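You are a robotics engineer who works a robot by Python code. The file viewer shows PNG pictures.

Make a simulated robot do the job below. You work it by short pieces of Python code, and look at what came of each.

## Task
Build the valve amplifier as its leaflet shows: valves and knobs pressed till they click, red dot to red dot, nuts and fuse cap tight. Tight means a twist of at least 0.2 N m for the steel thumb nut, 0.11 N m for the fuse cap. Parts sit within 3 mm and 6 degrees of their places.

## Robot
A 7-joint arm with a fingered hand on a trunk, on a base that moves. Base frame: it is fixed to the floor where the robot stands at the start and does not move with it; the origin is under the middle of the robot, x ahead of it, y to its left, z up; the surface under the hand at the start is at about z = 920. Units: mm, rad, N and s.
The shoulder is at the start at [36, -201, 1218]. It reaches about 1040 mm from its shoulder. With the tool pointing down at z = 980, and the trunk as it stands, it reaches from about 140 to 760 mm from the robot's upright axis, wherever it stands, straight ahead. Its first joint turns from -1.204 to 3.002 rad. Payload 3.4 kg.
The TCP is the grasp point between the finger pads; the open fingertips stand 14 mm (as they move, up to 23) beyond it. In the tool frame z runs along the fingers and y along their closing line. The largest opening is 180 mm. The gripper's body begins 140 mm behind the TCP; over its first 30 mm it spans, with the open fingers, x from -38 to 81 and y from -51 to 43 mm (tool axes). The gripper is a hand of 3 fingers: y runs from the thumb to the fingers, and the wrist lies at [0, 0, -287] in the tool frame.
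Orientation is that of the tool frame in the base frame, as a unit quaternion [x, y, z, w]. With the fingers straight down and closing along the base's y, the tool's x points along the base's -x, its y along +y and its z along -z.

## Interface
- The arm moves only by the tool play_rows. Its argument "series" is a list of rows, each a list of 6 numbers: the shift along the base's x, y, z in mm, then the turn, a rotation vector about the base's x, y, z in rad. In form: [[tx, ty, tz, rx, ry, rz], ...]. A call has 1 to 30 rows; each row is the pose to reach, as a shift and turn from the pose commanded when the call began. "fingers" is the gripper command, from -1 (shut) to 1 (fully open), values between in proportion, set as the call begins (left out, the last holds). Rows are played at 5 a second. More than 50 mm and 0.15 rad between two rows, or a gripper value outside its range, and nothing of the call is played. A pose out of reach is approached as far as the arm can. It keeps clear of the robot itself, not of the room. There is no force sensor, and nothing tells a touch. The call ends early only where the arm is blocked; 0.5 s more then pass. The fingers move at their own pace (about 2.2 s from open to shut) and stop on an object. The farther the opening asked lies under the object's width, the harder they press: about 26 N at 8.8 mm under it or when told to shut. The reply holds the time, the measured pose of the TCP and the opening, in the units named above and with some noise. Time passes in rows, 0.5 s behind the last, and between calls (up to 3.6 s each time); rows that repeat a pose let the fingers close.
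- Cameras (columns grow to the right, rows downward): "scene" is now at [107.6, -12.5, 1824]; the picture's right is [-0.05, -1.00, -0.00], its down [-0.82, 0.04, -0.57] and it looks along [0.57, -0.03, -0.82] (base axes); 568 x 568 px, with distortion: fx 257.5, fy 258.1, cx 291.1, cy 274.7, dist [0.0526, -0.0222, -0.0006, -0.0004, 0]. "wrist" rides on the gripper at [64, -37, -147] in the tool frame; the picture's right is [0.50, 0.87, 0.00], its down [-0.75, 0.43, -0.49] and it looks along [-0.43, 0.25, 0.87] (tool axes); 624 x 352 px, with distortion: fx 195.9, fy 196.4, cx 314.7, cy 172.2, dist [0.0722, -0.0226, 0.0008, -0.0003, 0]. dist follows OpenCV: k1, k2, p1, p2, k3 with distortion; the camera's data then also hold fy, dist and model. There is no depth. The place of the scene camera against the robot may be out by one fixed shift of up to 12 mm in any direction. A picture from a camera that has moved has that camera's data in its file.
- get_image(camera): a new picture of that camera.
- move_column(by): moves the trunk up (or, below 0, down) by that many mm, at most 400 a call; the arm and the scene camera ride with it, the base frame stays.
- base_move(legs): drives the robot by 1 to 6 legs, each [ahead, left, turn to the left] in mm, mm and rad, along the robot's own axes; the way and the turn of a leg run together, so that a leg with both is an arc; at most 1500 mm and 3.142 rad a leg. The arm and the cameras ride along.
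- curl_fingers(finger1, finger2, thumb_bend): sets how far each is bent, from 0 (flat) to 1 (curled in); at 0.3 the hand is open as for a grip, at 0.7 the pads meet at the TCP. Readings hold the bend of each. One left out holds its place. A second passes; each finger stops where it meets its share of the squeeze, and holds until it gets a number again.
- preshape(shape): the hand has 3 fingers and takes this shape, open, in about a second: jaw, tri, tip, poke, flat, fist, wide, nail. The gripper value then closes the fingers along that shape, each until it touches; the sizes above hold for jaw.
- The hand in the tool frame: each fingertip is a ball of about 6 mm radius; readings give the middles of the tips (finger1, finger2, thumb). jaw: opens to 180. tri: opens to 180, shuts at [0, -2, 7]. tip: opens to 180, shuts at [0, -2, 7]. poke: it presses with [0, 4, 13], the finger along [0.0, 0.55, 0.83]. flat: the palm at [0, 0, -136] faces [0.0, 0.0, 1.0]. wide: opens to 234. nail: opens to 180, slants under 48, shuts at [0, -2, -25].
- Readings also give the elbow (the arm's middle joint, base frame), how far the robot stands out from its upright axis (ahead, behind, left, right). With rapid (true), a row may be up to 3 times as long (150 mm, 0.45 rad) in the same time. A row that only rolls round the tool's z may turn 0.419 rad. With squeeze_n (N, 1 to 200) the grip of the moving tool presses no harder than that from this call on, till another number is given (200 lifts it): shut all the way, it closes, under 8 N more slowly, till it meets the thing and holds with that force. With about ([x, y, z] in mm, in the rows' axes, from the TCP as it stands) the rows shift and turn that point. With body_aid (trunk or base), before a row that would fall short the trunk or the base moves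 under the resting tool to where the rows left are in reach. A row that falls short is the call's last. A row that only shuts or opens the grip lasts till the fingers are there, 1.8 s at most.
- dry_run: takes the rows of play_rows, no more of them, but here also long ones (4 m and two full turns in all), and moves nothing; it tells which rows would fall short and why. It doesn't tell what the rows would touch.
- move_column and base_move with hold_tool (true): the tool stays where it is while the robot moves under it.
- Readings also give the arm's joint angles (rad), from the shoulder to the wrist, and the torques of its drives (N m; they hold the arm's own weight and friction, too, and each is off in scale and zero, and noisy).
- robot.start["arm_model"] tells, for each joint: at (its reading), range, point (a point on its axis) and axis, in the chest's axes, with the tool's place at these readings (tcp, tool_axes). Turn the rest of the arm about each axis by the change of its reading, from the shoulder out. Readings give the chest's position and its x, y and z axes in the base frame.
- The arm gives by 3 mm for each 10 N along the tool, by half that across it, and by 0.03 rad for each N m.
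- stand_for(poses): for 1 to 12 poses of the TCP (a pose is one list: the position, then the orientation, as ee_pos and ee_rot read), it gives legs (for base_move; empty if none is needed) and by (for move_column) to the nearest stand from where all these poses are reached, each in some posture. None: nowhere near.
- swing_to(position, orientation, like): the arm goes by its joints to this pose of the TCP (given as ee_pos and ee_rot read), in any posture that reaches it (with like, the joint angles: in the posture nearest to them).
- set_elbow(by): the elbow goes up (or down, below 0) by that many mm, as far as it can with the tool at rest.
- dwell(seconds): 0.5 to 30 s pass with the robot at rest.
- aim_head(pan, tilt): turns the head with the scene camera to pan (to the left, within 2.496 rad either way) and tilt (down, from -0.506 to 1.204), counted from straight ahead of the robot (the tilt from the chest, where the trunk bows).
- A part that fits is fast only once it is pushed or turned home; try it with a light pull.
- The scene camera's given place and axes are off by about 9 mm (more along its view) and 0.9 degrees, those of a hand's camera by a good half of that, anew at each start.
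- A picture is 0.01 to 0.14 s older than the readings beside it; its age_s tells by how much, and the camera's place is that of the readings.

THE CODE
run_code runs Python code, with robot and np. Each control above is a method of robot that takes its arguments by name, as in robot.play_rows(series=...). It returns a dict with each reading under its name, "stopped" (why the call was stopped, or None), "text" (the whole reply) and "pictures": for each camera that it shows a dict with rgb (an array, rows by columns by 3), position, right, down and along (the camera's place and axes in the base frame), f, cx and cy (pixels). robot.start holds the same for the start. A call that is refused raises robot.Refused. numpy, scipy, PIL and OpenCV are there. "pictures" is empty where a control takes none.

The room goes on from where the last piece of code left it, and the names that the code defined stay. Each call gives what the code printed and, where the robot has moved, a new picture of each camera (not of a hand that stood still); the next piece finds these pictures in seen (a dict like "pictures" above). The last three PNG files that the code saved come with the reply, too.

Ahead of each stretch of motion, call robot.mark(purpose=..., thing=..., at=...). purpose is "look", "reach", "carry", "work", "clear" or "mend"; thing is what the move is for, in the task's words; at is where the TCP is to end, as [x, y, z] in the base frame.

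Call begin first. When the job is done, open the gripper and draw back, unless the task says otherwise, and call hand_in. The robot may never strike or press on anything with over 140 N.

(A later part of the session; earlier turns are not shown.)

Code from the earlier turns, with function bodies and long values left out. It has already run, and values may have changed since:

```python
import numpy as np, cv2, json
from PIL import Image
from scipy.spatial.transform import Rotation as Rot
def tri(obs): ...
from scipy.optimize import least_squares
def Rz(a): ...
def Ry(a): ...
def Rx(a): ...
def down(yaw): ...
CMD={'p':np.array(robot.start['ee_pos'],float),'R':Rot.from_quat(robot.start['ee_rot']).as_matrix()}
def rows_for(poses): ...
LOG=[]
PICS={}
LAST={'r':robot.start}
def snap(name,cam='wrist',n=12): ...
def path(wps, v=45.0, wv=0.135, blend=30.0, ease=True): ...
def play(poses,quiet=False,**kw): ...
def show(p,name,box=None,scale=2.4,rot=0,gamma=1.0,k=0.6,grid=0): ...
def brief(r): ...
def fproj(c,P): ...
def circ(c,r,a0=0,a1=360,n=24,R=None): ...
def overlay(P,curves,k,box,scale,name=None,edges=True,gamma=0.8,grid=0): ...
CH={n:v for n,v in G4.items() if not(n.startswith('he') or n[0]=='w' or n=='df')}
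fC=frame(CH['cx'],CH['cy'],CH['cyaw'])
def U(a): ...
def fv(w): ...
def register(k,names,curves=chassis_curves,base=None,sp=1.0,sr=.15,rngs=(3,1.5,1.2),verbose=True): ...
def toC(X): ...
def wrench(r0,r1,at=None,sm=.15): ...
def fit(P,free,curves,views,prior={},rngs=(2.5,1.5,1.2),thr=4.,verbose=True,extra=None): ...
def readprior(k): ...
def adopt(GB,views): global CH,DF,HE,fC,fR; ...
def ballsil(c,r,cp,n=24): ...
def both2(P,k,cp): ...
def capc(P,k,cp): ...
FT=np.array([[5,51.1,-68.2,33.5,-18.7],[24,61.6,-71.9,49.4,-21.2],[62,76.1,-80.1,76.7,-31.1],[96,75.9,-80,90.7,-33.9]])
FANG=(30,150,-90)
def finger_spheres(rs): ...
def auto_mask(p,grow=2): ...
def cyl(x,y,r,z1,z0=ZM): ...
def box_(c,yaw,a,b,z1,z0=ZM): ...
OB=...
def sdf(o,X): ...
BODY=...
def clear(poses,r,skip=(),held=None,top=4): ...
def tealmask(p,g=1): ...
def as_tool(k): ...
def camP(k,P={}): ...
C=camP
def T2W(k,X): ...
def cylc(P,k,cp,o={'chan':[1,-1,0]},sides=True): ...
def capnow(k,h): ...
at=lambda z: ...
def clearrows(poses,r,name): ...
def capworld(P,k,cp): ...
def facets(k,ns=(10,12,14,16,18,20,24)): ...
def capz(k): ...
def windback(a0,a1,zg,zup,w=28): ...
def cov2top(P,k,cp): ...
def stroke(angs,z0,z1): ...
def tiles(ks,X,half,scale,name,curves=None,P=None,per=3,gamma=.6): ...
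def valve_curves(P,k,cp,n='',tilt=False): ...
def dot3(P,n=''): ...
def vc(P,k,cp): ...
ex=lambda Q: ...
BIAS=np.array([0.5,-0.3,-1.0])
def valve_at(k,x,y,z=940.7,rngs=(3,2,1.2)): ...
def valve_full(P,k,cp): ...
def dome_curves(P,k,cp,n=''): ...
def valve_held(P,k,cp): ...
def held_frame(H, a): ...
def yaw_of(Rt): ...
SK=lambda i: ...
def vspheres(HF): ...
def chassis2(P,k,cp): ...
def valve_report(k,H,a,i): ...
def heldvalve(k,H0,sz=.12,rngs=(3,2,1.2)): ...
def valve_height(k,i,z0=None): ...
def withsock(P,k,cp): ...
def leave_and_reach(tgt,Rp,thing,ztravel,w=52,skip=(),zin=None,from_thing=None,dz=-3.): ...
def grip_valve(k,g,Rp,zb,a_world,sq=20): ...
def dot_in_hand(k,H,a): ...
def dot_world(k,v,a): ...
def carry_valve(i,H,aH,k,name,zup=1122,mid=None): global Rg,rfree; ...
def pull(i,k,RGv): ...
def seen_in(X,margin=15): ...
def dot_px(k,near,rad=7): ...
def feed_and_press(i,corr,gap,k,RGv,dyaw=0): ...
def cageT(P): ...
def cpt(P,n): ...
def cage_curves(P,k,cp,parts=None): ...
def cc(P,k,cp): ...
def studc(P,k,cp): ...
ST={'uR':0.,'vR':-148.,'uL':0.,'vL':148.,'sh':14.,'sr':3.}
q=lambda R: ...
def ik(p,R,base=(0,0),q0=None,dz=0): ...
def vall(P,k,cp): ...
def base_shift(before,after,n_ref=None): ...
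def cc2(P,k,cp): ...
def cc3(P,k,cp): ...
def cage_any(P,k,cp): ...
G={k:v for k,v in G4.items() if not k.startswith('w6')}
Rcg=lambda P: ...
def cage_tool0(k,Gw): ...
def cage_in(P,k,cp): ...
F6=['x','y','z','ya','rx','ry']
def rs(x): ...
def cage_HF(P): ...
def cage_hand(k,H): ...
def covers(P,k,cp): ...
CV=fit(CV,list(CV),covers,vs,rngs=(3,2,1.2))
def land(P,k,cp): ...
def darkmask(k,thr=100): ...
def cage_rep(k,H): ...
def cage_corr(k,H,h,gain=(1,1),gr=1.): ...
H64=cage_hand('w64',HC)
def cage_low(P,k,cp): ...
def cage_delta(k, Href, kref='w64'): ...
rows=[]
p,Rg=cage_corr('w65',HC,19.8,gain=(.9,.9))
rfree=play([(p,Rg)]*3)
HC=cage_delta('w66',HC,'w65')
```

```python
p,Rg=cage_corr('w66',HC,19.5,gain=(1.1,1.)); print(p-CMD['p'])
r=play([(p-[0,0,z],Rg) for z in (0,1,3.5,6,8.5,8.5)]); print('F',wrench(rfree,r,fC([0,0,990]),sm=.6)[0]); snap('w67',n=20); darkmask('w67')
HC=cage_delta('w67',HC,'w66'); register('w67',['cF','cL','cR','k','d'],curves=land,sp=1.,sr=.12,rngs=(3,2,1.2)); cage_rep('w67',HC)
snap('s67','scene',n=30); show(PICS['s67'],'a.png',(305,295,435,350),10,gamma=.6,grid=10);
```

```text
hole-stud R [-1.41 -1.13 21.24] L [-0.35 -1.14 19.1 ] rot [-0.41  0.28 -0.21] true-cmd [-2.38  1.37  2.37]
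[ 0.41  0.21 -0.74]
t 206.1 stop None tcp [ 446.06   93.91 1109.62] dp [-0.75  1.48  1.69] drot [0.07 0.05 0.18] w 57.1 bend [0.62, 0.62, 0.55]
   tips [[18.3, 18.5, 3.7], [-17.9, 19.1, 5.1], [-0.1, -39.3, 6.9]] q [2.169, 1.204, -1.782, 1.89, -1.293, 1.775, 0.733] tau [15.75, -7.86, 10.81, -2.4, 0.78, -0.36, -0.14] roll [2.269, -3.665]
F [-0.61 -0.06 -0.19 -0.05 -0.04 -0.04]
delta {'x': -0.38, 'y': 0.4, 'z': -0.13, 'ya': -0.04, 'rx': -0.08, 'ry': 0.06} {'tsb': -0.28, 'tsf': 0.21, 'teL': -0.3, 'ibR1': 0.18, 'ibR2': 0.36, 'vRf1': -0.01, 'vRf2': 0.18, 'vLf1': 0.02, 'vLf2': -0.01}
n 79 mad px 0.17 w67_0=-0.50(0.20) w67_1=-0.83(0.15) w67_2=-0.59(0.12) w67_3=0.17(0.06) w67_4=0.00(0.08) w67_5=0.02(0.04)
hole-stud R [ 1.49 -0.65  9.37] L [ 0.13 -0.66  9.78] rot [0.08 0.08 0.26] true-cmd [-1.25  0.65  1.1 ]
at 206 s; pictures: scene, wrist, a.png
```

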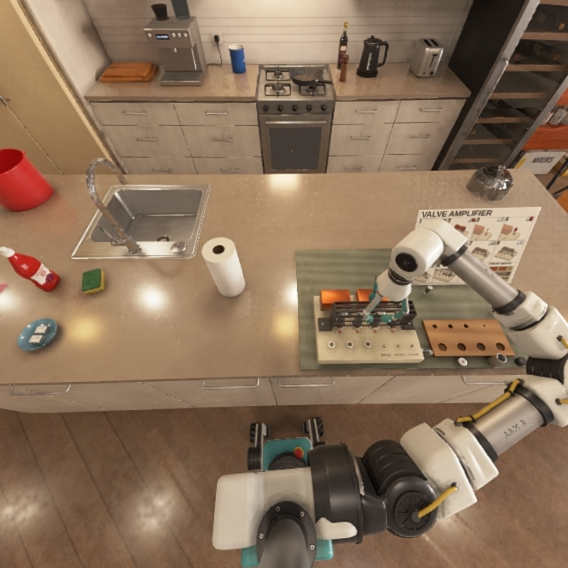

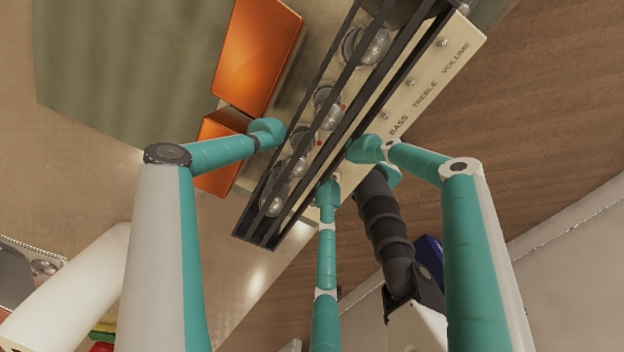

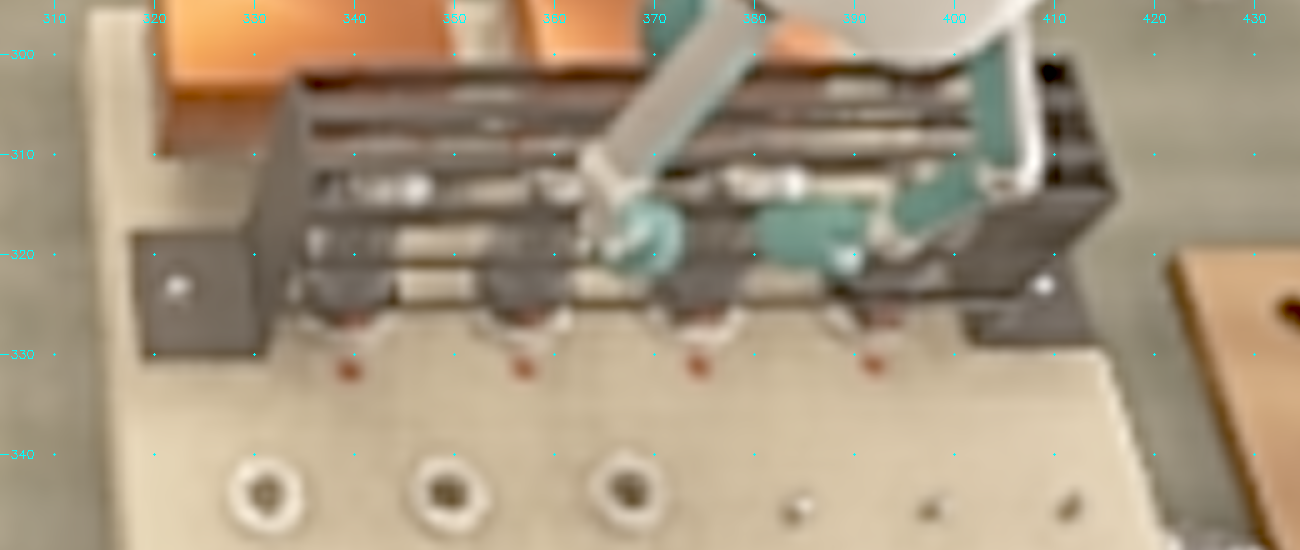

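```python
p=CMD['p']+[-.6,.3,0]; Rg=Rz(-.15)@CMD['R']
r=play([(p-[0,0,z],Rg) for z in (3.5,7.5,11,11)]); print('F',wrench(rfree,r,fC([0,0,990]),sm=.6)[0]); snap('w68',n=20); darkmask('w68')
HC=cage_delta('w68',HC,'w67'); register('w68',['cF','cL','cR','k','d'],curves=land,sp=1.,sr=.12,rngs=(3,2,1.2)); cage_rep('w68',HC);
```

```text
t 207.0 stop None tcp [ 445.15   94.52 1100.44] dp [-1.07  1.79  3.5 ] drot [ 0.05 -0.24  0.2 ] w 57.1 bend [0.62, 0.62, 0.55]
   tips [[18.0, 18.8, 5.2], [-16.8, 19.5, 3.7], [-0.1, -39.3, 6.9]] q [2.157, 1.213, -1.784, 1.906, -1.304, 1.761, 0.74] tau [12.35, -7.63, 8.42, -0.4, 1.06, -0.28, -0.1] roll [2.269, -3.665]
F [ 1.41 -2.12  7.57  0.21  0.37  0.03]
delta {'x': -1.18, 'y': -0.01, 'z': 0.9, 'ya': 0.16, 'rx': -0.56, 'ry': 0.08} {'tsb': -0.25, 'tsf': 0.19, 'teL': -0.27, 'ibR1': -0.07, 'ibR2': 0.98, 'vRf1': -0.01, 'vRf2': 0.15, 'vLf1': 0.02, 'vLf2': -0.11}
n 79 mad px 0.16 w68_0=-0.95(0.20) w68_1=-0.52(0.14) w68_2=1.09(0.12) w68_3=0.15(0.06) w68_4=0.00(0.08) w68_5=0.11(0.04)
hole-stud R [ 0.99 -1.05  4.34] L [-1.   -1.06  1.68] rot [-0.51 -0.13  0.39] true-cmd [-2.02  1.27  4.59]
at 207 s; pictures: scene, wrist
```

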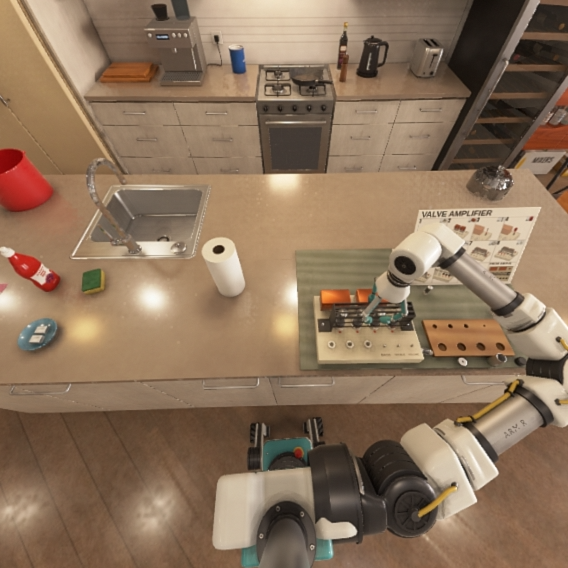

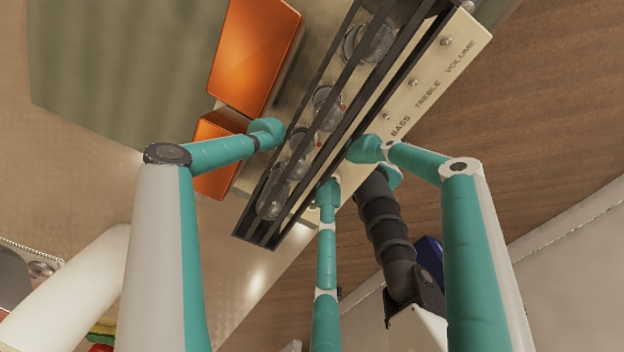

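```python
print([(k,d,h) for k,d,u,h,r_ in seen_in([577,-429,938]) if k[0]=='w' and not h])
print([(k,d,h) for k,d,u,h,r_ in seen_in([323,-209,938]) if k[0]=='w' and not h])
print(OB['nutB'],OB['nutF'])
for l in LOG:
    if 'joint torques' in l and 85<l['t']<125: print(l['t'],round(yaw_of(Rot.from_quat(l['ee_rot']).as_matrix())%360),l['ee_pos'][2],l['joint torques'][6],l['width'],l['fingertips'])
```

```text
[('w2', 341, False), ('w4', 670, False), ('w4b', 669, False), ('w24', 271, False), ('w25', 258, False), ('w46', 313, False), ('w47', 313, False), ('w55', 353, False), ('w56', 352, False)]
[('w0', 432, False), ('w2', 375, False), ('w3', 373, False), ('w4', 562, False), ('w4b', 562, False), ('w12', 355, False), ('w13', 331, False), ('w17', 313, False), ('w18', 303, False), ('w19', 302, False), ('w20', 393, False), ('w21', 391, False), ('w22', 386, False), ('w23', 392, False), ('w24', 396, False), ('w25', 386, False), ('w30', 347, False), ('w46', 353, False), ('w47', 354, False)]
('c', array([ 577, -429]), 15, 930.0, 943) ('c', array([ 322.7, -209. ]), 15, 930.0, 943)
87.3 24 1020.5 0.0 22.3 [[13.1, 7.4, 6.1], [-13.5, 7.1, 7.0], [0.9, -15.0, 5.6]]
88.6 348 1021.4 -0.04 22.2 [[10.7, 8.0, 6.5], [-13.8, 5.8, 7.1], [0.9, -15.0, 5.6]]
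92.4 258 1020.7 -0.13 27.8 [[17.3, 9.8, 7.1], [-17.7, 10.4, 7.5], [0.3, -19.9, 7.7]]
93.5 258 1020.4 -0.03 20.0 [[13.4, 6.6, 7.1], [-14.0, 8.0, 7.1], [-0.1, -13.8, 6.2]]
95.8 144 1020.4 -0.03 20.8 [[13.4, 6.6, 7.1], [-13.6, 8.5, 7.0], [-0.1, -13.8, 6.2]]
98.1 24 1019.1 -0.03 20.5 [[12.2, 7.0, 5.9], [-14.2, 7.2, 7.0], [-0.1, -13.8, 6.2]]
99.4 348 1019.8 -0.03 20.3 [[12.2, 7.0, 5.9], [-13.4, 7.7, 6.8], [-0.1, -13.8, 6.2]]
103.2 258 1023.5 -0.05 28.8 [[17.7, 10.2, 7.1], [-18.4, 10.0, 7.1], [-0.1, -20.5, 7.3]]
104.6 258 1021.2 -0.09 20.0 [[14.4, 8.1, 7.1], [-13.9, 6.8, 7.4], [-0.4, -13.4, 6.5]]
106.8 140 1020.4 -0.03 20.0 [[13.9, 7.2, 6.9], [-12.5, 8.6, 6.9], [-0.4, -13.4, 6.5]]
108.9 20 1019.0 -0.05 20.6 [[12.4, 8.3, 5.1], [-14.4, 6.6, 6.2], [-0.4, -13.4, 6.5]]
109.9 348 1019.2 -0.06 20.7 [[13.5, 7.1, 6.0], [-14.4, 6.6, 6.2], [-0.4, -13.4, 6.5]]
114.4 258 1022.5 -0.04 27.3 [[18.6, 10.4, 7.2], [-18.4, 10.4, 7.3], [-0.7, -19.8, 7.4]]
115.6 258 1022.1 -0.09 19.9 [[13.1, 6.9, 6.4], [-13.9, 9.5, 6.9], [-0.6, -14.5, 7.3]]
117.8 140 1018.8 -0.05 20.0 [[13.1, 6.9, 6.4], [-13.5, 7.8, 7.3], [-0.8, -13.8, 6.2]]
119.9 20 1018.2 0.11 19.6 [[14.2, 4.6, 5.8], [-11.9, 10.1, 6.2], [-0.8, -13.8, 6.2]]
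120.9 10 1018.0 0.17 19.4 [[12.9, 3.8, 6.1], [-12.4, 8.7, 7.1], [-0.8, -13.8, 6.2]]
122.8 10 1035.5 -0.13 33.6 [[19.4, 11.6, 6.7], [-18.8, 11.6, 6.8], [0.1, -22.7, 7.1]]
124.9 0 997.8 -0.05 52.4 [[28.1, 16.1, 6.4], [-27.9, 15.6, 7.2], [-0.4, -31.8, 6.8]]
at 207 s; pictures: none, as the robot has not moved
```

```python
tiles(['w24','w25','w46','w55','w2','w56'],[577,-429,938],18,12,'a.png',gamma=.8)
tiles(['w2','w13','w18','w20','w30','w46'],[323,-209,938],18,12,'b.png',gamma=.8)
for k in ['w24','w25','w46','w55']: d=C(k)['position']-[577,-429,938]; print(k,np.degrees(np.arctan2(d[2],np.hypot(*d[:2]))))
```

```text
w24 42.46566640543448
w25 39.373088937460615
w46 40.791603692348815
w55 36.71158161336037
at 207 s; pictures: a.png, b.png
```

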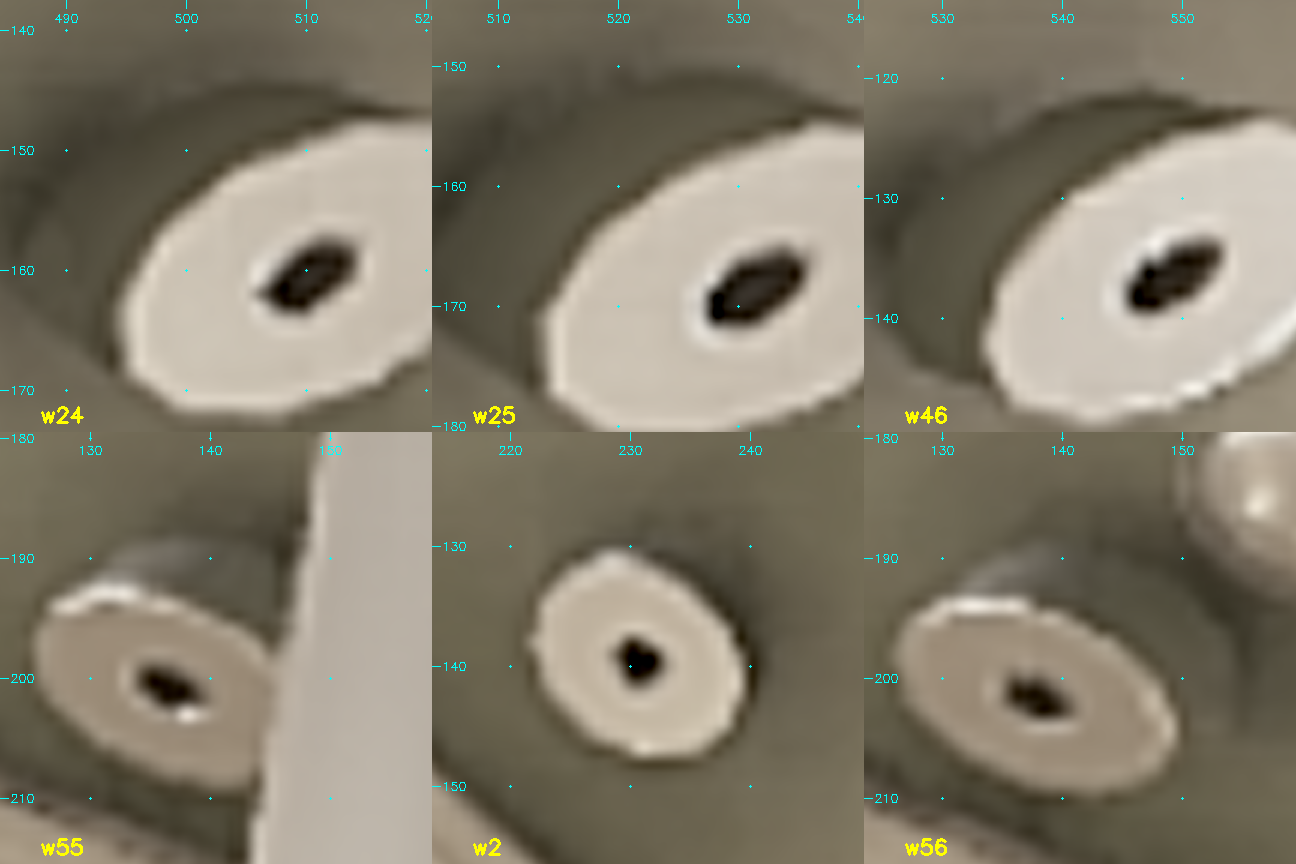

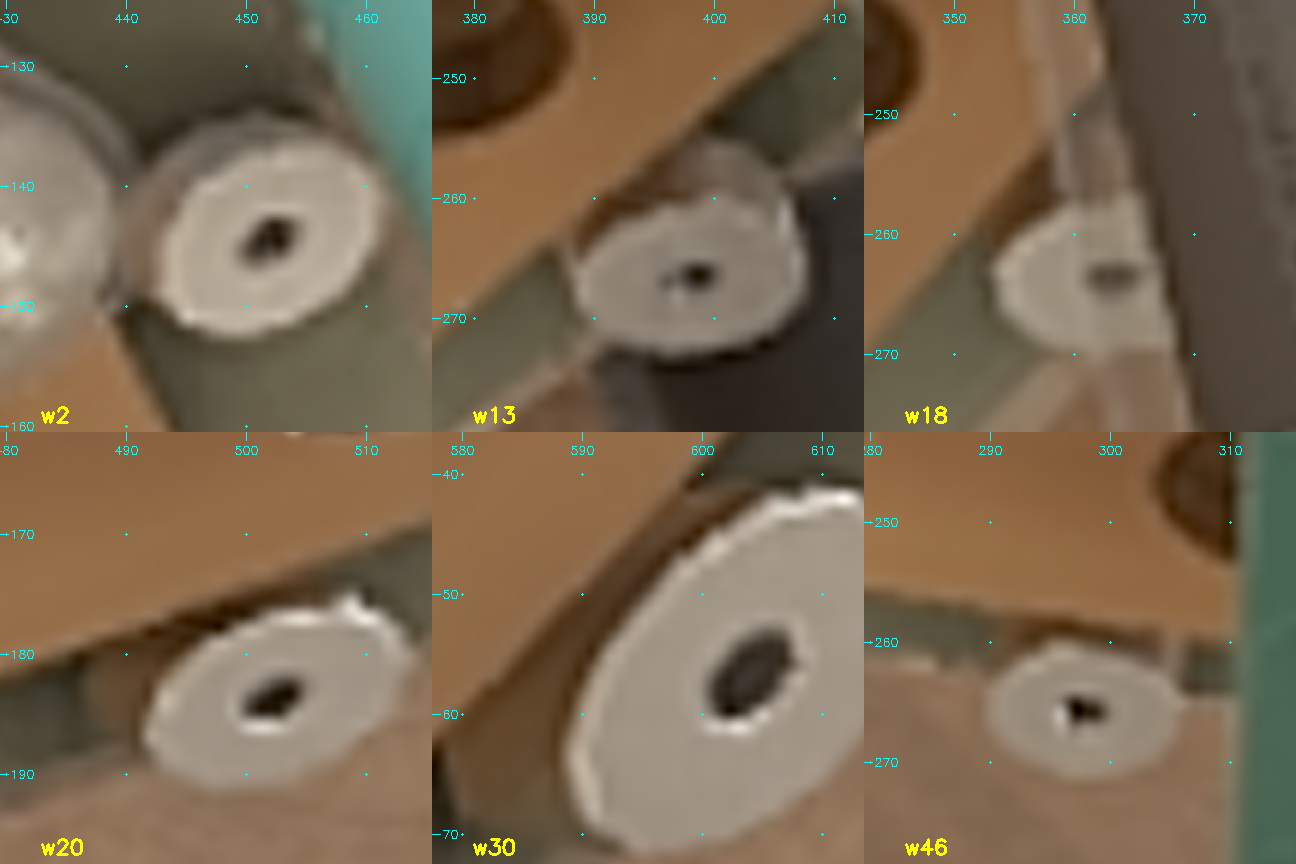

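```python
def nutc(P,k,cp,n=''):
    R=Ry(P.get(n+'ry',0))@Rx(P.get(n+'rx',0)); t=np.array([P[n+'x'],P[n+'y'],P[n+'z']]); v=R.T@(cp-t); az=np.degrees(np.arctan2(v[1],v[0]))
    return {n+'top':circ(t,P['Rn'],0,350,36,R),n+'hole':(circ(t,P['Rh'],0,330,12,R),{'w':.7}),n+'bot':(circ(t-R[:,2]*P['hn'],P['Rn'],az-60,az+60,14,R),{'thr':1.5,'w':.5})}
vB=['w24','w25','w46','w55','w56']; vF=['w13','w18','w20','w30','w46','w24']
tb=tri([(C(k),u) for k,u in (('w24',(510.3,160.5)),('w25',(531.3,168.5)),('w55',(136.7,201)))]) if False else None
def triang(obs,X0):
    s=least_squares(lambda X:np.concatenate([fproj(C(k),X)[0]-u for k,u in obs]),X0); print('tri',s.x,np.round(s.fun,1)); return s.x
b=triang([('w24',(510.3,160.5)),('w25',(531.3,168.5)),('w55',(136.7,201)),('w46',(549.3,136.3))],[577,-429,943])
f=triang([('w13',(398.3,266.5)),('w20',(502.2,183.7)),('w30',(604,56.7)),('w18',(363,263.7))],[323,-209,943])
NU={'Bx':b[0],'By':b[1],'Bz':b[2],'Fx':f[0],'Fy':f[1],'Fz':f[2],'Rn':14.,'Rh':3.3,'hn':13.}
def nut2(P,k,cp):
    d={}
    if k in vB: d.update(nutc(P,k,cp,'B'))
    if k in vF: d.update({a:x for a,x in nutc(P,k,cp,'F').items() if a!='Fbot'})
    return d
NU=fit(NU,list(NU),nut2,sorted(set(vB+vF)),rngs=(2.5,1.5,1.2))
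tiles(['w24','w25','w56'],b-[0,0,5],24,9,'a.png',lambda P,k,cp:nutc(P,k,cp,'B'),NU,gamma=.7)
```

```text
tri [ 575.9  -430.09  944.71] [ 0.1 -0.1  0.2 -0.   0.1  0.2 -0.4  0.1]
tri [ 321.94 -208.71  944.21] [-0.3  0.2 -0.1 -0.   0.1 -0.   0.3 -0.1]
n 544 mad px 0.30 Bx=575.94(0.04) By=-429.89(0.06) Bz=945.01(0.06) Fx=322.08(0.09) Fy=-208.78(0.04) Fz=944.40(0.07) Rn=12.86(0.02) Rh=2.93(0.05) hn=15.45(0.14)
at 207 s; pictures: a.png
```

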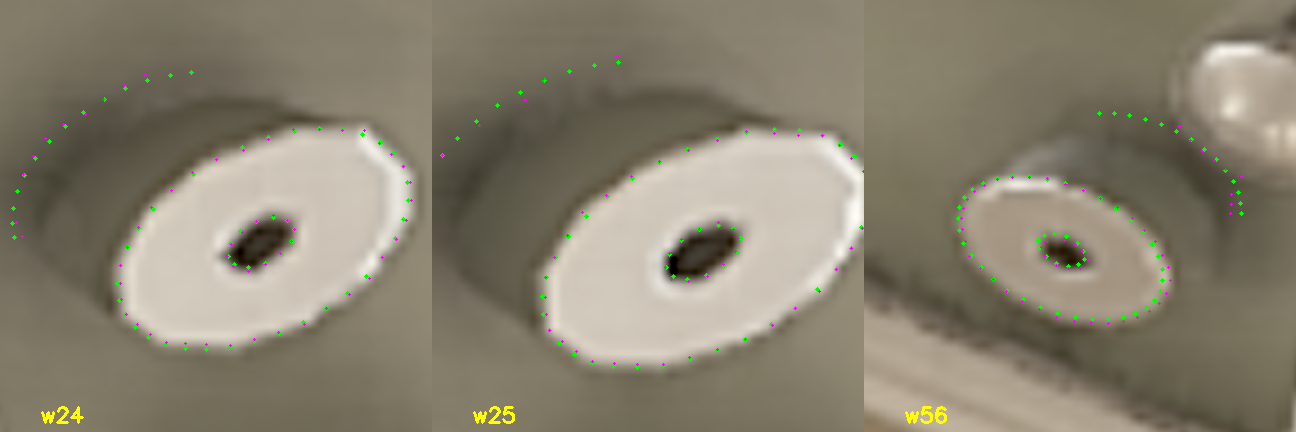

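```python
print(FANG,BODY.shape,OB['cap'],OB['holder'],OB['rack'])
OB['cage']=box_(fC([0,0,0]),CH['cyaw'],25,121.8,1102,980); OB['cagefeet']=box_(fC([0,0,0]),CH['cyaw'],25,163,983.5,980)
for i in '12': OB['cover'+i]=box_(fC([CV['u'+i],CV['v'+i],0]),CH['cyaw'],27.3,50.5,1039)
for i in (1,2,3,4): OB.pop('v%d'%i,None); OB.pop('sock%d'%i,None)
def slim(rs):
    out=[]
    for r,a in zip(rs,FANG):
        pr_,pz,dr,dz=[np.interp(r,FT[:,0],FT[:,i]) for i in range(1,5)]; e=U(a); Pn=lambda r,z:e*r+[0,0,z]
        B,Pp,D,T=Pn(29,-146),Pn(pr_,pz),Pn(dr,dz),Pn(r,7)
        for t in np.linspace(0,1,14): out.append((*(B+(Pp-B)*t),9.)); out.append((*(Pp+(D-Pp)*t),8.5-t)); out.append((*(T+(D-T)*t),6+1.5*t))
    return np.array(out)
def lean(psi,to,tf):
    # hand leaning toward the thumb by to, and sideways (toward tool +x) by tf
    return down(psi)@Rot.from_rotvec(np.radians([-to,-tf,0])).as_matrix()
def rimgrip(R,c,Rr=16.,e=0.):
    # TCP and finger radii so that the three tips lie on the upright cylinder about c (mid rim); e shifts the TCP toward the thumb
    p=c-R@[0,e,7]; rs=[];zs=[]
    for a in FANG:
        rr=np.arange(3,40,.1); X=p+(np.outer(rr,U(a))+[0,0,7])@R.T; j=np.argmin(np.abs(np.hypot(*(X-c)[:,:2].T)-Rr)+(rr<4)*9); rs.append(rr[j]); zs.append(X[j,2]-c[2])
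    m=(max(zs)+min(zs))/2; return p-[0,0,m],np.array(rs),np.array(zs)-m
def clr(p,R,rs,names,S=None):
    S=np.r_[slim(rs),BODY] if S is None else S; X=S[:,:3]@R.T+p; d={n:float((sdf(OB[n],X)-S[:,3]).min()) for n in names}; n=min(d,key=d.get); return d[n],n
print(lean(0,15,0)[:,2],lean(0,0,10)[:,2])
for side,sv,psi in(('R',-1,-2.8),('L',1,177.2)):
    c=fC([0,sv*148,994.])
    for to,tf,e in((0,0,0),(10,0,0),(15,0,0),(15,-7*sv,0),(18,0,0),(18,-6*sv,0),(18,-6*sv,3),(22,-6*sv,4)):
        R0=lean(psi,to,tf); p0,rs,zs=rimgrip(R0,c,e=e); ok=[]
        for ph in range(-40,41):
            R=Rz(ph)@R0; p=c+Rz(ph)@(p0-c); a=clr(p,R,rs,['cage','cover1','cover2','cap']); b=clr(p,R,rs+5,['cage','cover1','cover2','cap'])
            if min(a[0],b[0])>1.5: ok.append(ph)
        print(side,to,tf,e,'tip z',zs,'range',(ok[0],ok[-1]) if ok else None,'lean dir',-R0[:2,2])
```

```text
(30, 150, -90) (17, 4) ('c', array([531.65, -36.5 ]), 11.6, 930.0, 1018) ('c', array([531.65, -36.5 ]), 6.7, 930.0, 1012) ('b', array([ 403.71, -260.43]), -2.8315062003475613, 65, 133, 930.0, 945.6)
[ 0.    0.26 -0.97] [ 0.17  0.   -0.98]
R 0 0 0 tip z [0. 0. 0.] range (-2, 2) lean dir [-0. -0.]
R 10 0 0 tip z [ 2.11  2.11 -2.11] range (-7, 7) lean dir [-0.01 -0.17]
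R 15 0 0 tip z [ 3.19  3.19 -3.19] range (-10, 10) lean dir [-0.01 -0.26]
R 15 7 0 tip z [ 0.61  4.07 -4.07] range (-10, 9) lean dir [-0.13 -0.25]
R 18 0 0 tip z [ 3.85  3.85 -3.85] range (-11, 11) lean dir [-0.02 -0.31]
R 18 6 0 tip z [ 1.63  4.6  -4.6 ] range (-11, 11) lean dir [-0.12 -0.3 ]
R 18 6 3 tip z [ 1.12  4.27 -4.27] range (-15, 16) lean dir [-0.12 -0.3 ]
R 22 6 4 tip z [ 1.75  4.96 -4.96] range (-19, 20) lean dir [-0.12 -0.37]
L 0 0 0 tip z [0. 0. 0.] range (-2, 1) lean dir [-0. -0.]
L 10 0 0 tip z [ 2.11  2.11 -2.11] range (-7, 6) lean dir [0.01 0.17]
L 15 0 0 tip z [ 3.19  3.19 -3.19] range (-10, 10) lean dir [0.01 0.26]
L 15 -7 0 tip z [ 4.07  0.61 -4.07] range (-9, 10) lean dir [-0.11  0.26]
L 18 0 0 tip z [ 3.85  3.85 -3.85] range (-11, 11) lean dir [0.02 0.31]
L 18 -6 0 tip z [ 4.6   1.63 -4.6 ] range (-11, 11) lean dir [-0.09  0.31]
L 18 -6 3 tip z [ 4.27  1.12 -4.27] range (-16, 15) lean dir [-0.09  0.31]
L 22 -6 4 tip z [ 4.96  1.75 -4.96] range (-20, 19) lean dir [-0.08  0.38]
at 207 s; pictures: none, as the robot has not moved
```

```python
r0=LAST['r']
tests=[('nutF',[322,-209,946],lean(267,15,0),1.3-3.1),('nutB',[576,-430,946],lean(10,15,0),2),('L',fC([0,148,1001]),lean(177,15,0),-.5),('R',fC([0,-148,1001]),lean(-3,15,0),2.5),('ss1',fC([-72,125,1030]),down(30),2.5),('ss1',fC([-72,125,1030]),down(150),.4)]
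for by in (0,-200,-330):
    print('base y',396+by)
    for n,p,R,q7 in tests:
        q0=np.array([2.05,.9,-1.75,1.8,-1.3,1.6,q7]); x,e=ik(np.array(p,float),R,(0,by),q0); print('  ',n,x,round(e,1))
```

```text
base y 396
   nutF [ 0.98  2.09 -1.23  2.   -1.57  1.   -2.95] 41.5
   nutB [ 1.66  1.03 -2.52  0.08 -0.53  1.44  0.43] 79.6
   L [ 1.97  0.66 -1.87  1.87 -1.42  1.66 -0.37] 0.0
   R [ 1.96  1.53 -1.84  1.62 -1.3   1.6   1.72] 0.0
   ss1 [ 2.01  1.   -1.78  2.14 -1.33  1.56  2.17] 0.0
   ss1 [ 2.01  1.   -1.78  2.14 -1.33  1.56  0.08] 0.0
base y 196
   nutF [ 1.92  1.97 -1.78  2.36 -1.72  1.47 -2.7 ] 0.0
   nutB [ 1.64  0.98 -1.84  0.31 -1.16  1.71  0.73] 0.2
   L [ 1.91  0.15 -1.81  1.54 -1.31  1.65 -0.18] 0.0
   R [ 1.92  1.29 -1.83  1.95 -1.28  1.41  2.25] 0.0
   ss1 [ 1.94  0.42 -1.7   1.93 -1.29  1.48  2.53] 0.0
   ss1 [ 1.94  0.42 -1.7   1.93 -1.29  1.48  0.44] 0.0
base y 66
   nutF [ 1.99  1.54 -1.92  2.46 -1.68  1.46 -2.17] 19.7
   nutB [ 1.76  1.15 -1.89  1.   -1.18  1.54  1.21] 0.0
   L [ 1.89 -0.19 -1.8   1.17 -1.27  1.68 -0.22] 0.0
   R [ 1.87  1.   -1.77  2.   -1.31  1.3   2.59] 0.0
   ss1 [ 1.93  0.07 -1.68  1.65 -1.27  1.47  2.59] 0.0
   ss1 [ 1.93  0.07 -1.68  1.65 -1.27  1.47  0.5 ] 0.0
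at 207 s; pictures: none, as the robot has not moved
```

```python
tests=[('nutF',[322,-209,946],lean(267,15,0),-2.5),('nutB',[576,-430,946],lean(10,15,0),1.2),('nutBup',[576,-430,1040],lean(10,15,0),1.2),('L',fC([0,148,1001]),lean(177,15,0),-.3),('Lout',fC([0,200,1080]),lean(177,20,0),-.3),('R',fC([0,-148,1001]),lean(-3,15,0),2.4),('ss1',fC([-72,125,1030]),down(30),2.5),('lying',[350,-92,950],down(90),.8),('lyingt',[350,-92,950],lean(177,45,0),-.5),('shC',[319,-310,970],down(30),1.5),('shA',[513,-482,970],down(30),1.),('knC',[313,-401,945],down(30),1.5),('smB',[590,-186,975],down(30),1.5)]
for bx,by in ((-15,150),(-30,120),(-30,170)):
    print('base',bx,by)
    for n,p,R,q7 in tests:
        q0=np.array([1.9,1.1,-1.75,1.8,-1.3,1.6,q7]); x,e=ik(np.array(p,float),R,(bx-14,by-396),q0); print('  ',n,x,round(e,1))
```

```text
base -15 150
   nutF [ 1.86  1.78 -1.77  2.38 -1.74  1.43 -2.48] 0.0
   nutB [ 1.65  0.96 -1.81  0.43 -1.17  1.67  0.86] 0.1
   nutBup [ 1.82  0.92 -1.83  0.35 -1.24  1.83  0.85] 0.2
   L [ 1.87  0.03 -1.78  1.33 -1.34  1.7  -0.26] 0.0
   Lout [ 1.98 -0.19 -1.77  1.03 -1.25  1.87 -0.36] 0.1
   R [ 1.83  1.15 -1.73  1.89 -1.29  1.39  2.34] 0.0
   ss1 [ 1.89  0.3  -1.66  1.77 -1.31  1.51  2.5 ] 0.0
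   lying [ 1.85  1.23 -1.81  2.2  -1.52  1.51  0.97] 0.0
   lyingt [ 1.84  0.52 -2.04  2.04 -1.58  1.96 -0.05] 0.0
   shC [ 1.87  1.74 -1.71  2.01 -1.56  1.69  1.32] 0.0
   shA [ 1.86  1.26 -1.85  0.97 -1.48  1.57  0.75] 0.0
   knC [ 1.83  1.82 -1.72  1.81 -1.61  1.64  1.04] 0.0
   smB [ 1.83  0.93 -1.82  1.31 -1.43  1.53  1.41] 0.0
base -30 120
   nutF [ 1.86  1.65 -1.78  2.38 -1.75  1.43 -2.34] 0.0
   nutB [ 1.66  0.95 -1.81  0.5  -1.17  1.65  0.94] 0.1
   nutBup [ 1.82  0.91 -1.82  0.43 -1.23  1.8   0.94] 0.1
   L [ 1.86 -0.06 -1.78  1.19 -1.34  1.71 -0.31] 0.0
   Lout [ 1.97 -0.29 -1.78  0.85 -1.26  1.89 -0.44] 0.1
   R [ 1.81  1.06 -1.72  1.85 -1.3   1.37  2.39] 0.0
   ss1 [ 1.89  0.22 -1.67  1.66 -1.31  1.52  2.47] 0.0
   lying [ 1.83  1.12 -1.8   2.16 -1.51  1.49  1.03] 0.0
   lyingt [ 1.83  0.44 -2.02  1.96 -1.55  1.95 -0.05] 0.0
   shC [ 1.88  1.67 -1.74  2.03 -1.55  1.67  1.41] 0.0
   shA [ 1.85  1.23 -1.85  1.01 -1.48  1.56  0.82] 0.0
   knC [ 1.84  1.77 -1.74  1.85 -1.6   1.63  1.13] 0.0
   smB [ 1.82  0.86 -1.82  1.27 -1.42  1.52  1.44] 0.0
base -30 170
   nutF [ 1.86  1.78 -1.77  2.31 -1.73  1.42 -2.55] 0.0
   nutB [ 1.64  0.8  -2.52  0.1  -0.49  1.7   0.67] 4.2
   nutBup [ 1.81  0.79 -2.52  0.08 -0.59  1.82  0.69] 7.5
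   L [ 1.87  0.07 -1.78  1.33 -1.35  1.7  -0.3 ] 0.0
   Lout [ 1.98 -0.14 -1.77  1.05 -1.27  1.87 -0.39] 0.1
   R [ 1.83  1.16 -1.74  1.83 -1.28  1.4   2.27] 0.0
   ss1 [ 1.89  0.35 -1.67  1.76 -1.32  1.52  2.44] 0.0
   lying [ 1.85  1.26 -1.81  2.15 -1.52  1.52  0.88] 0.0
   lyingt [ 1.86  0.57 -2.05  2.02 -1.63  1.96 -0.12] 0.0
   shC [ 1.87  1.72 -1.72  1.93 -1.57  1.68  1.26] 0.0
   shA [ 1.84  1.2  -1.87  0.82 -1.45  1.56  0.66] 0.0
   knC [ 1.83  1.78 -1.73  1.72 -1.61  1.63  0.99] 0.0
   smB [ 1.82  0.92 -1.83  1.22 -1.42  1.53  1.33] 0.0
at 207 s; pictures: none, as the robot has not moved
```

```python
g=CMD['p'].copy(); R0=CMD['R']; up=g+[0,0,48]
robot.mark(purpose='clear',thing='cage',at=up.tolist())
r=play([(g+[0,0,2],R0)]*3+[(g+[0,0,z],R0) for z in (12,32,48)],fingers=fv(84))
snap('w69',n=20); darkmask('w69'); register('w69',['cF','cL','cR','k','d'],curves=land,sp=1.,sr=.12,rngs=(3,2,1.2))
o=fC([0,0,CH['zc']+1.5]); Gs=fit({**G,'x':o[0],'y':o[1],'z':o[2],'ya':CH['cyaw'],'rx':0.,'ry':0.},F6,lambda P,k,cp:{n:v for n,v in cage_in(P,k,cp).items() if n[:2] in('ts','te','vR')},[k for k in ['w69'] if PICS[k].update(mask=tealmask(PICS[k])) is None],rngs=(2.5,1.5,1.2)); print(toC([Gs['x'],Gs['y'],Gs['z']]))
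snap('s69','scene',n=30); show(PICS['s69'],'a.png',(305,285,435,350),10,gamma=.6,grid=10);
```

```text
t 208.9 stop None tcp [ 442.82   94.62 1146.39] dp [-3.39  1.89  1.46] drot [ 0.13  0.05 -0.14] w 84.1 bend [0.51, 0.51, 0.51]
   tips [[41.5, 24.3, 6.6], [-42.3, 24.5, 7.2], [0.7, -47.9, 6.0]] q [2.25, 1.175, -1.787, 1.843, -1.241, 1.834, 0.737] tau [14.93, -9.4, 9.61, -2.45, 0.69, -0.15, -0.09] roll [2.269, -3.665]
n 65 mad px 0.14 w69_0=0.45(0.25) w69_1=-0.53(0.19) w69_2=-0.70(0.15) w69_3=0.11(0.06) w69_4=-0.14(0.08) w69_5=0.02(0.05)
n 98 mad px 0.13 x=459.03(0.36) y=94.76(0.18) z=981.56(0.17) ya=-2.63(0.04) rx=0.19(0.15) ry=-1.37(0.17)
[  2.87  -0.33 981.56]
at 209 s; pictures: scene, wrist, a.png
```

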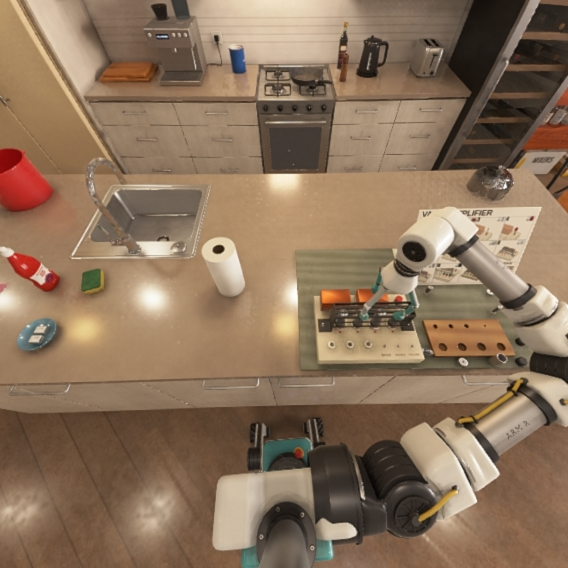

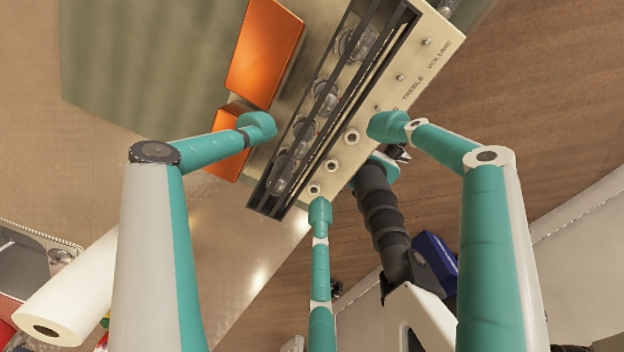

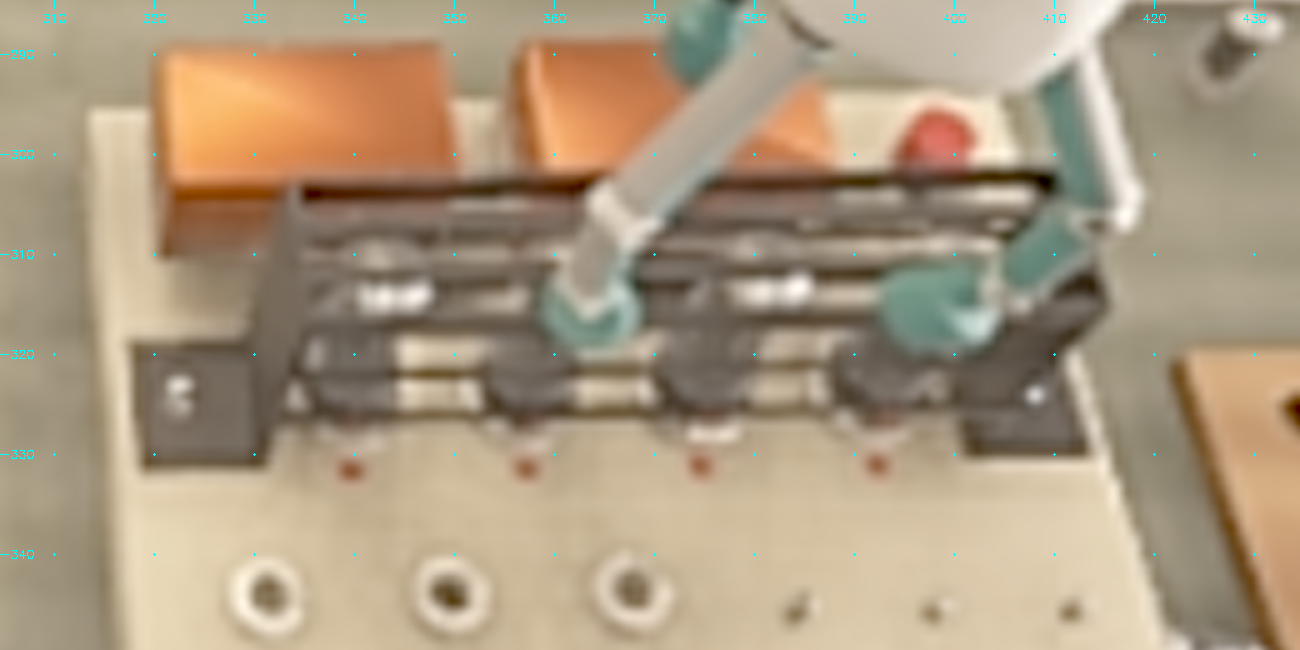

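```python
robot.mark(purpose='reach',thing='thumb nut',at=[322,-209,947])
before=dict(LAST['r']); cmd_before=(CMD['p'].copy(),CMD['R'].copy())
r=robot.base_move(legs=[[-29,-263,0]]); LAST['r']=r; LOG.append({k:v for k,v in r.items() if k!='pictures'}); base_shift(before,r); print(r['robot x, y, heading'],before['robot x, y, heading'],r['stopped'])
d=np.array(r['robot x, y, heading'])-before['robot x, y, heading']
CMD['p']=cmd_before[0]+[d[0]-1.2,d[1]+.7,0]; brief(r)
auto_mask(snap('w70',n=20)); snap('s70','scene',n=20); show(PICS['w70'],'a.png',scale=2.2,gamma=.7);
```

```text
chest [ -29.6 -263.6    0.3] base [ -29.  -263.4   -0. ] tcp [ -28.1 -263.    -0.7]
[-15.1, 134.2, 0.001] [13.9, 397.6, 0.003] None
t 211.4 stop None tcp [ 416.47 -170.13 1146.13] dp [ 0.45 -0.16  1.2 ] drot [ 0.11 -0.01 -0.15] w 84.1 bend [0.51, 0.51, 0.51]
   tips [[41.5, 24.3, 6.6], [-42.3, 24.5, 7.2], [0.7, -47.9, 6.0]] q [2.25, 1.175, -1.787, 1.843, -1.241, 1.833, 0.737] tau [14.49, -8.58, 9.49, -2.32, 0.77, -0.19, -0.1] roll None
at 211 s; pictures: scene, wrist, a.png
```

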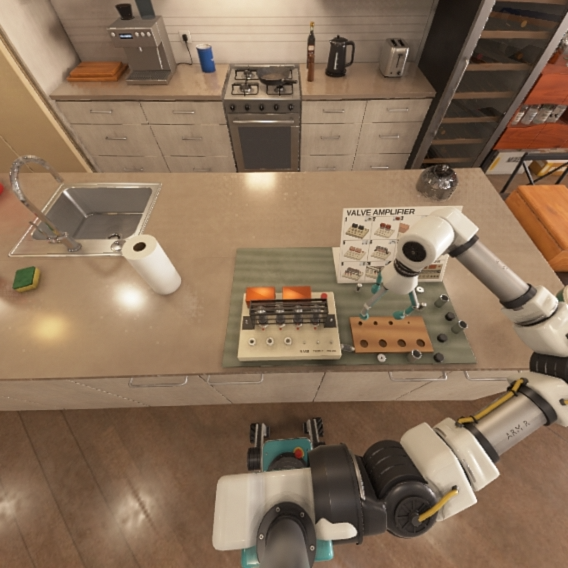

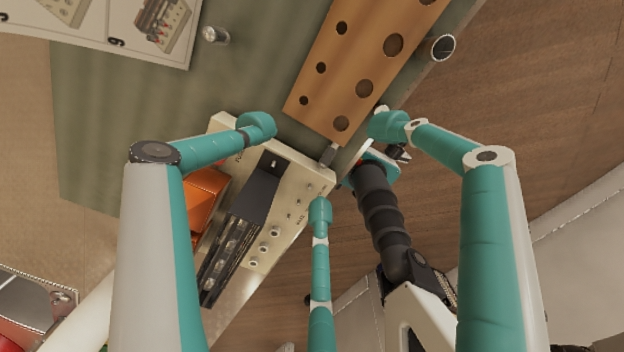

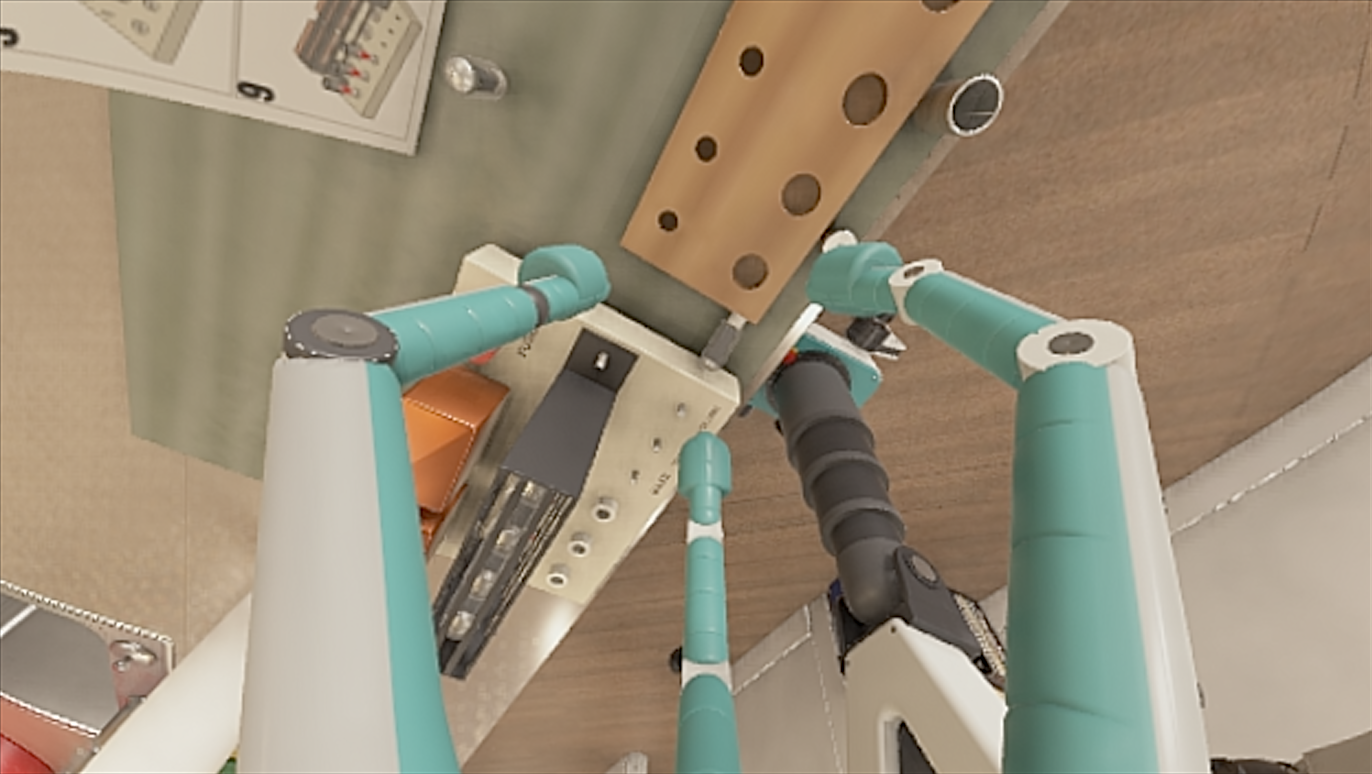

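```python
register('w70',['cF','cR','th','to','h1','h2','h3','H1','H2','rB','rL','rF'],curves=chassis2,sp=1.,sr=.12,rngs=(3,2,1.2))
Gs=fit({**Gs,'ry':0.},F6,lambda P,k,cp:{n:v for n,v in cage_curves(P,k,cp).items() if n in('fsRf','fsRb','foR','vRf','vRb','teR','teL','tsb')},['w70'],{'z':(981.5,.5)},rngs=(2.5,1.5,1.2)); print(toC([Gs['x'],Gs['y'],Gs['z']]))
overlay(Gs,lambda P,k,cp:{**{n:v for n,v in cage_curves(P,k,cp).items() if n in('fsRf','fsRb','foR','vRf','vRb','teR','teL','tsb')},**studc(ST,k,cp)},'w70',(215,130,355,240),9,'a.png',gamma=.6)
cF=np.array([NU['Fx'],NU['Fy'],940.6]); Rp=lean(267.2,12,0); p0,rs,zs=rimgrip(Rp,cF,e=1.); print(p0,rs,zs)
for n in('rack','shieldC','mat'): print(n,clr(p0,Rp,rs+5,[n]),clr(p0,Rp,rs+8,[n]))
```

```text
n 219 mad px 0.21 w70_0=-1.13(0.36) w70_1=-0.19(0.17) w70_2=-0.05(0.24) w70_3=0.15(0.05) w70_4=0.04(0.10) w70_5=0.05(0.02)
n 67 mad px 0.16 x=456.07(0.49) y=91.68(0.34) z=981.29(0.47) ya=-2.44(0.19) rx=-0.97(0.15) ry=-0.06(0.13)
[  0.06  -3.55 981.29]
[ 319.65 -208.66  948.19] [16.5 16.5 15.4] [ 2.46  2.46 -2.46]
rack (2.6304623903991553, 'rack') (1.426494009937751, 'rack')
shieldC (34.758892016445486, 'shieldC') (33.42637161403512, 'shieldC')
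mat (1.1018858019912159, 'mat') (0.7114660055502009, 'mat')
at 211 s; pictures: a.png
```

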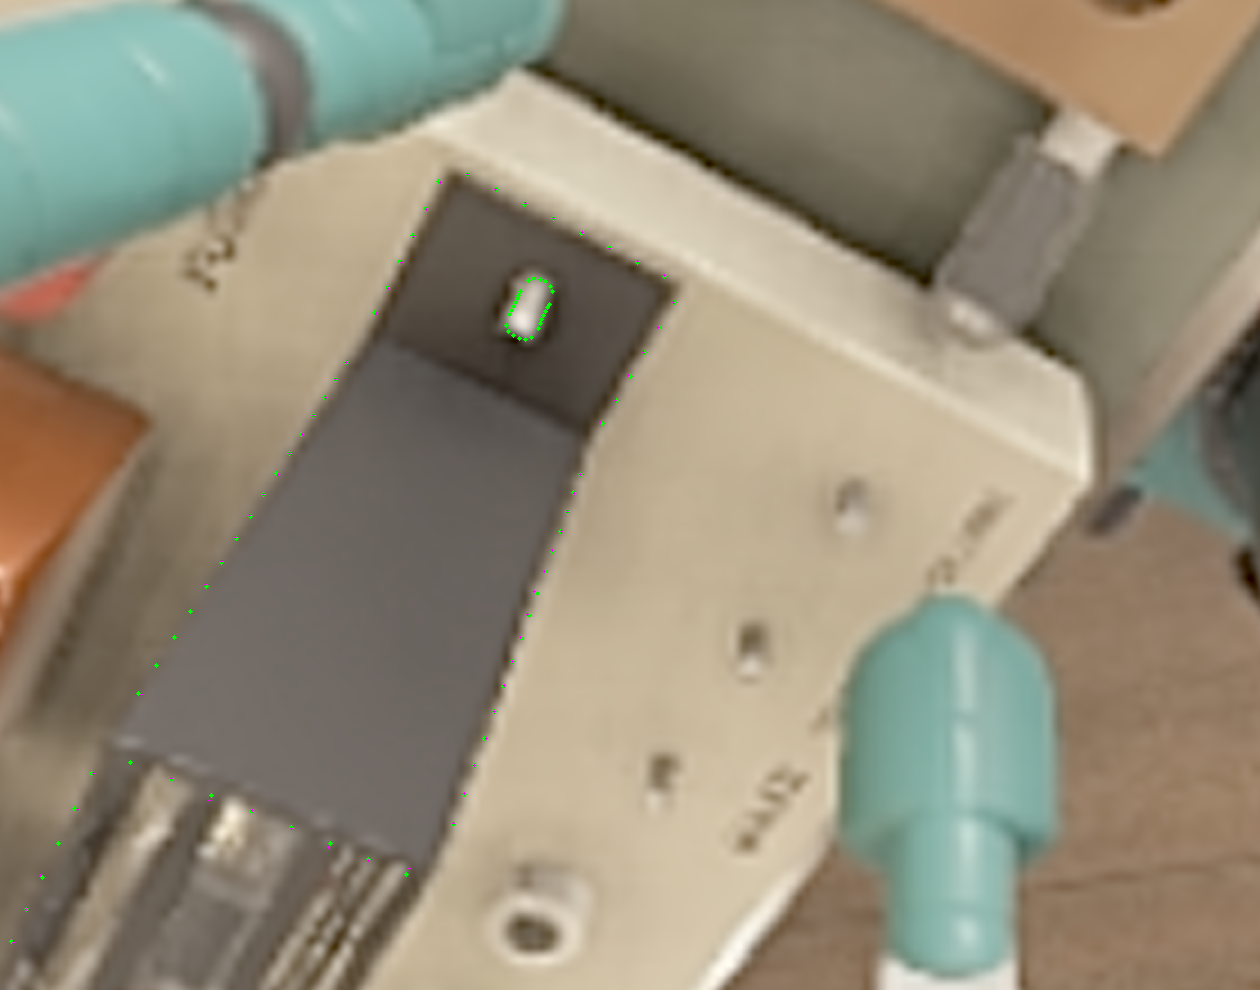

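```python
OB['nutF']=cyl(NU['Fx'],NU['Fy'],13,944.7); OB['nutB']=cyl(NU['Bx'],NU['By'],13,944.9); OB['lying']=box_([352,-100],-3,12,32,960)
hov=p0+[0,0,18]+BIAS
wps=[(np.array([365,-195,1070.]),lean(177,6,0)),(hov+[0,0,22],lean(255,11,0)),(hov,Rp)]
ps=path(wps,v=40,wv=.147,blend=20)+[(hov,Rp)]*2
clear(ps,24); print(len(ps),robot.dry_run(series=rows_for(ps))['text'])
```

```text
clear [('nutF', (7.9, 22)), ('rack', (11.1, 22)), ('mat', (17.4, 22)), ('shieldC', (37.4, 22))]
25 every row is in reach
fingertips at the last pose, as now bent (base frame): [[346.0, -168.0, 964.0], [343.0, -252.0, 964.0], [274.0, -206.0, 949.0]]
at 211 s; pictures: scene, wrist
```

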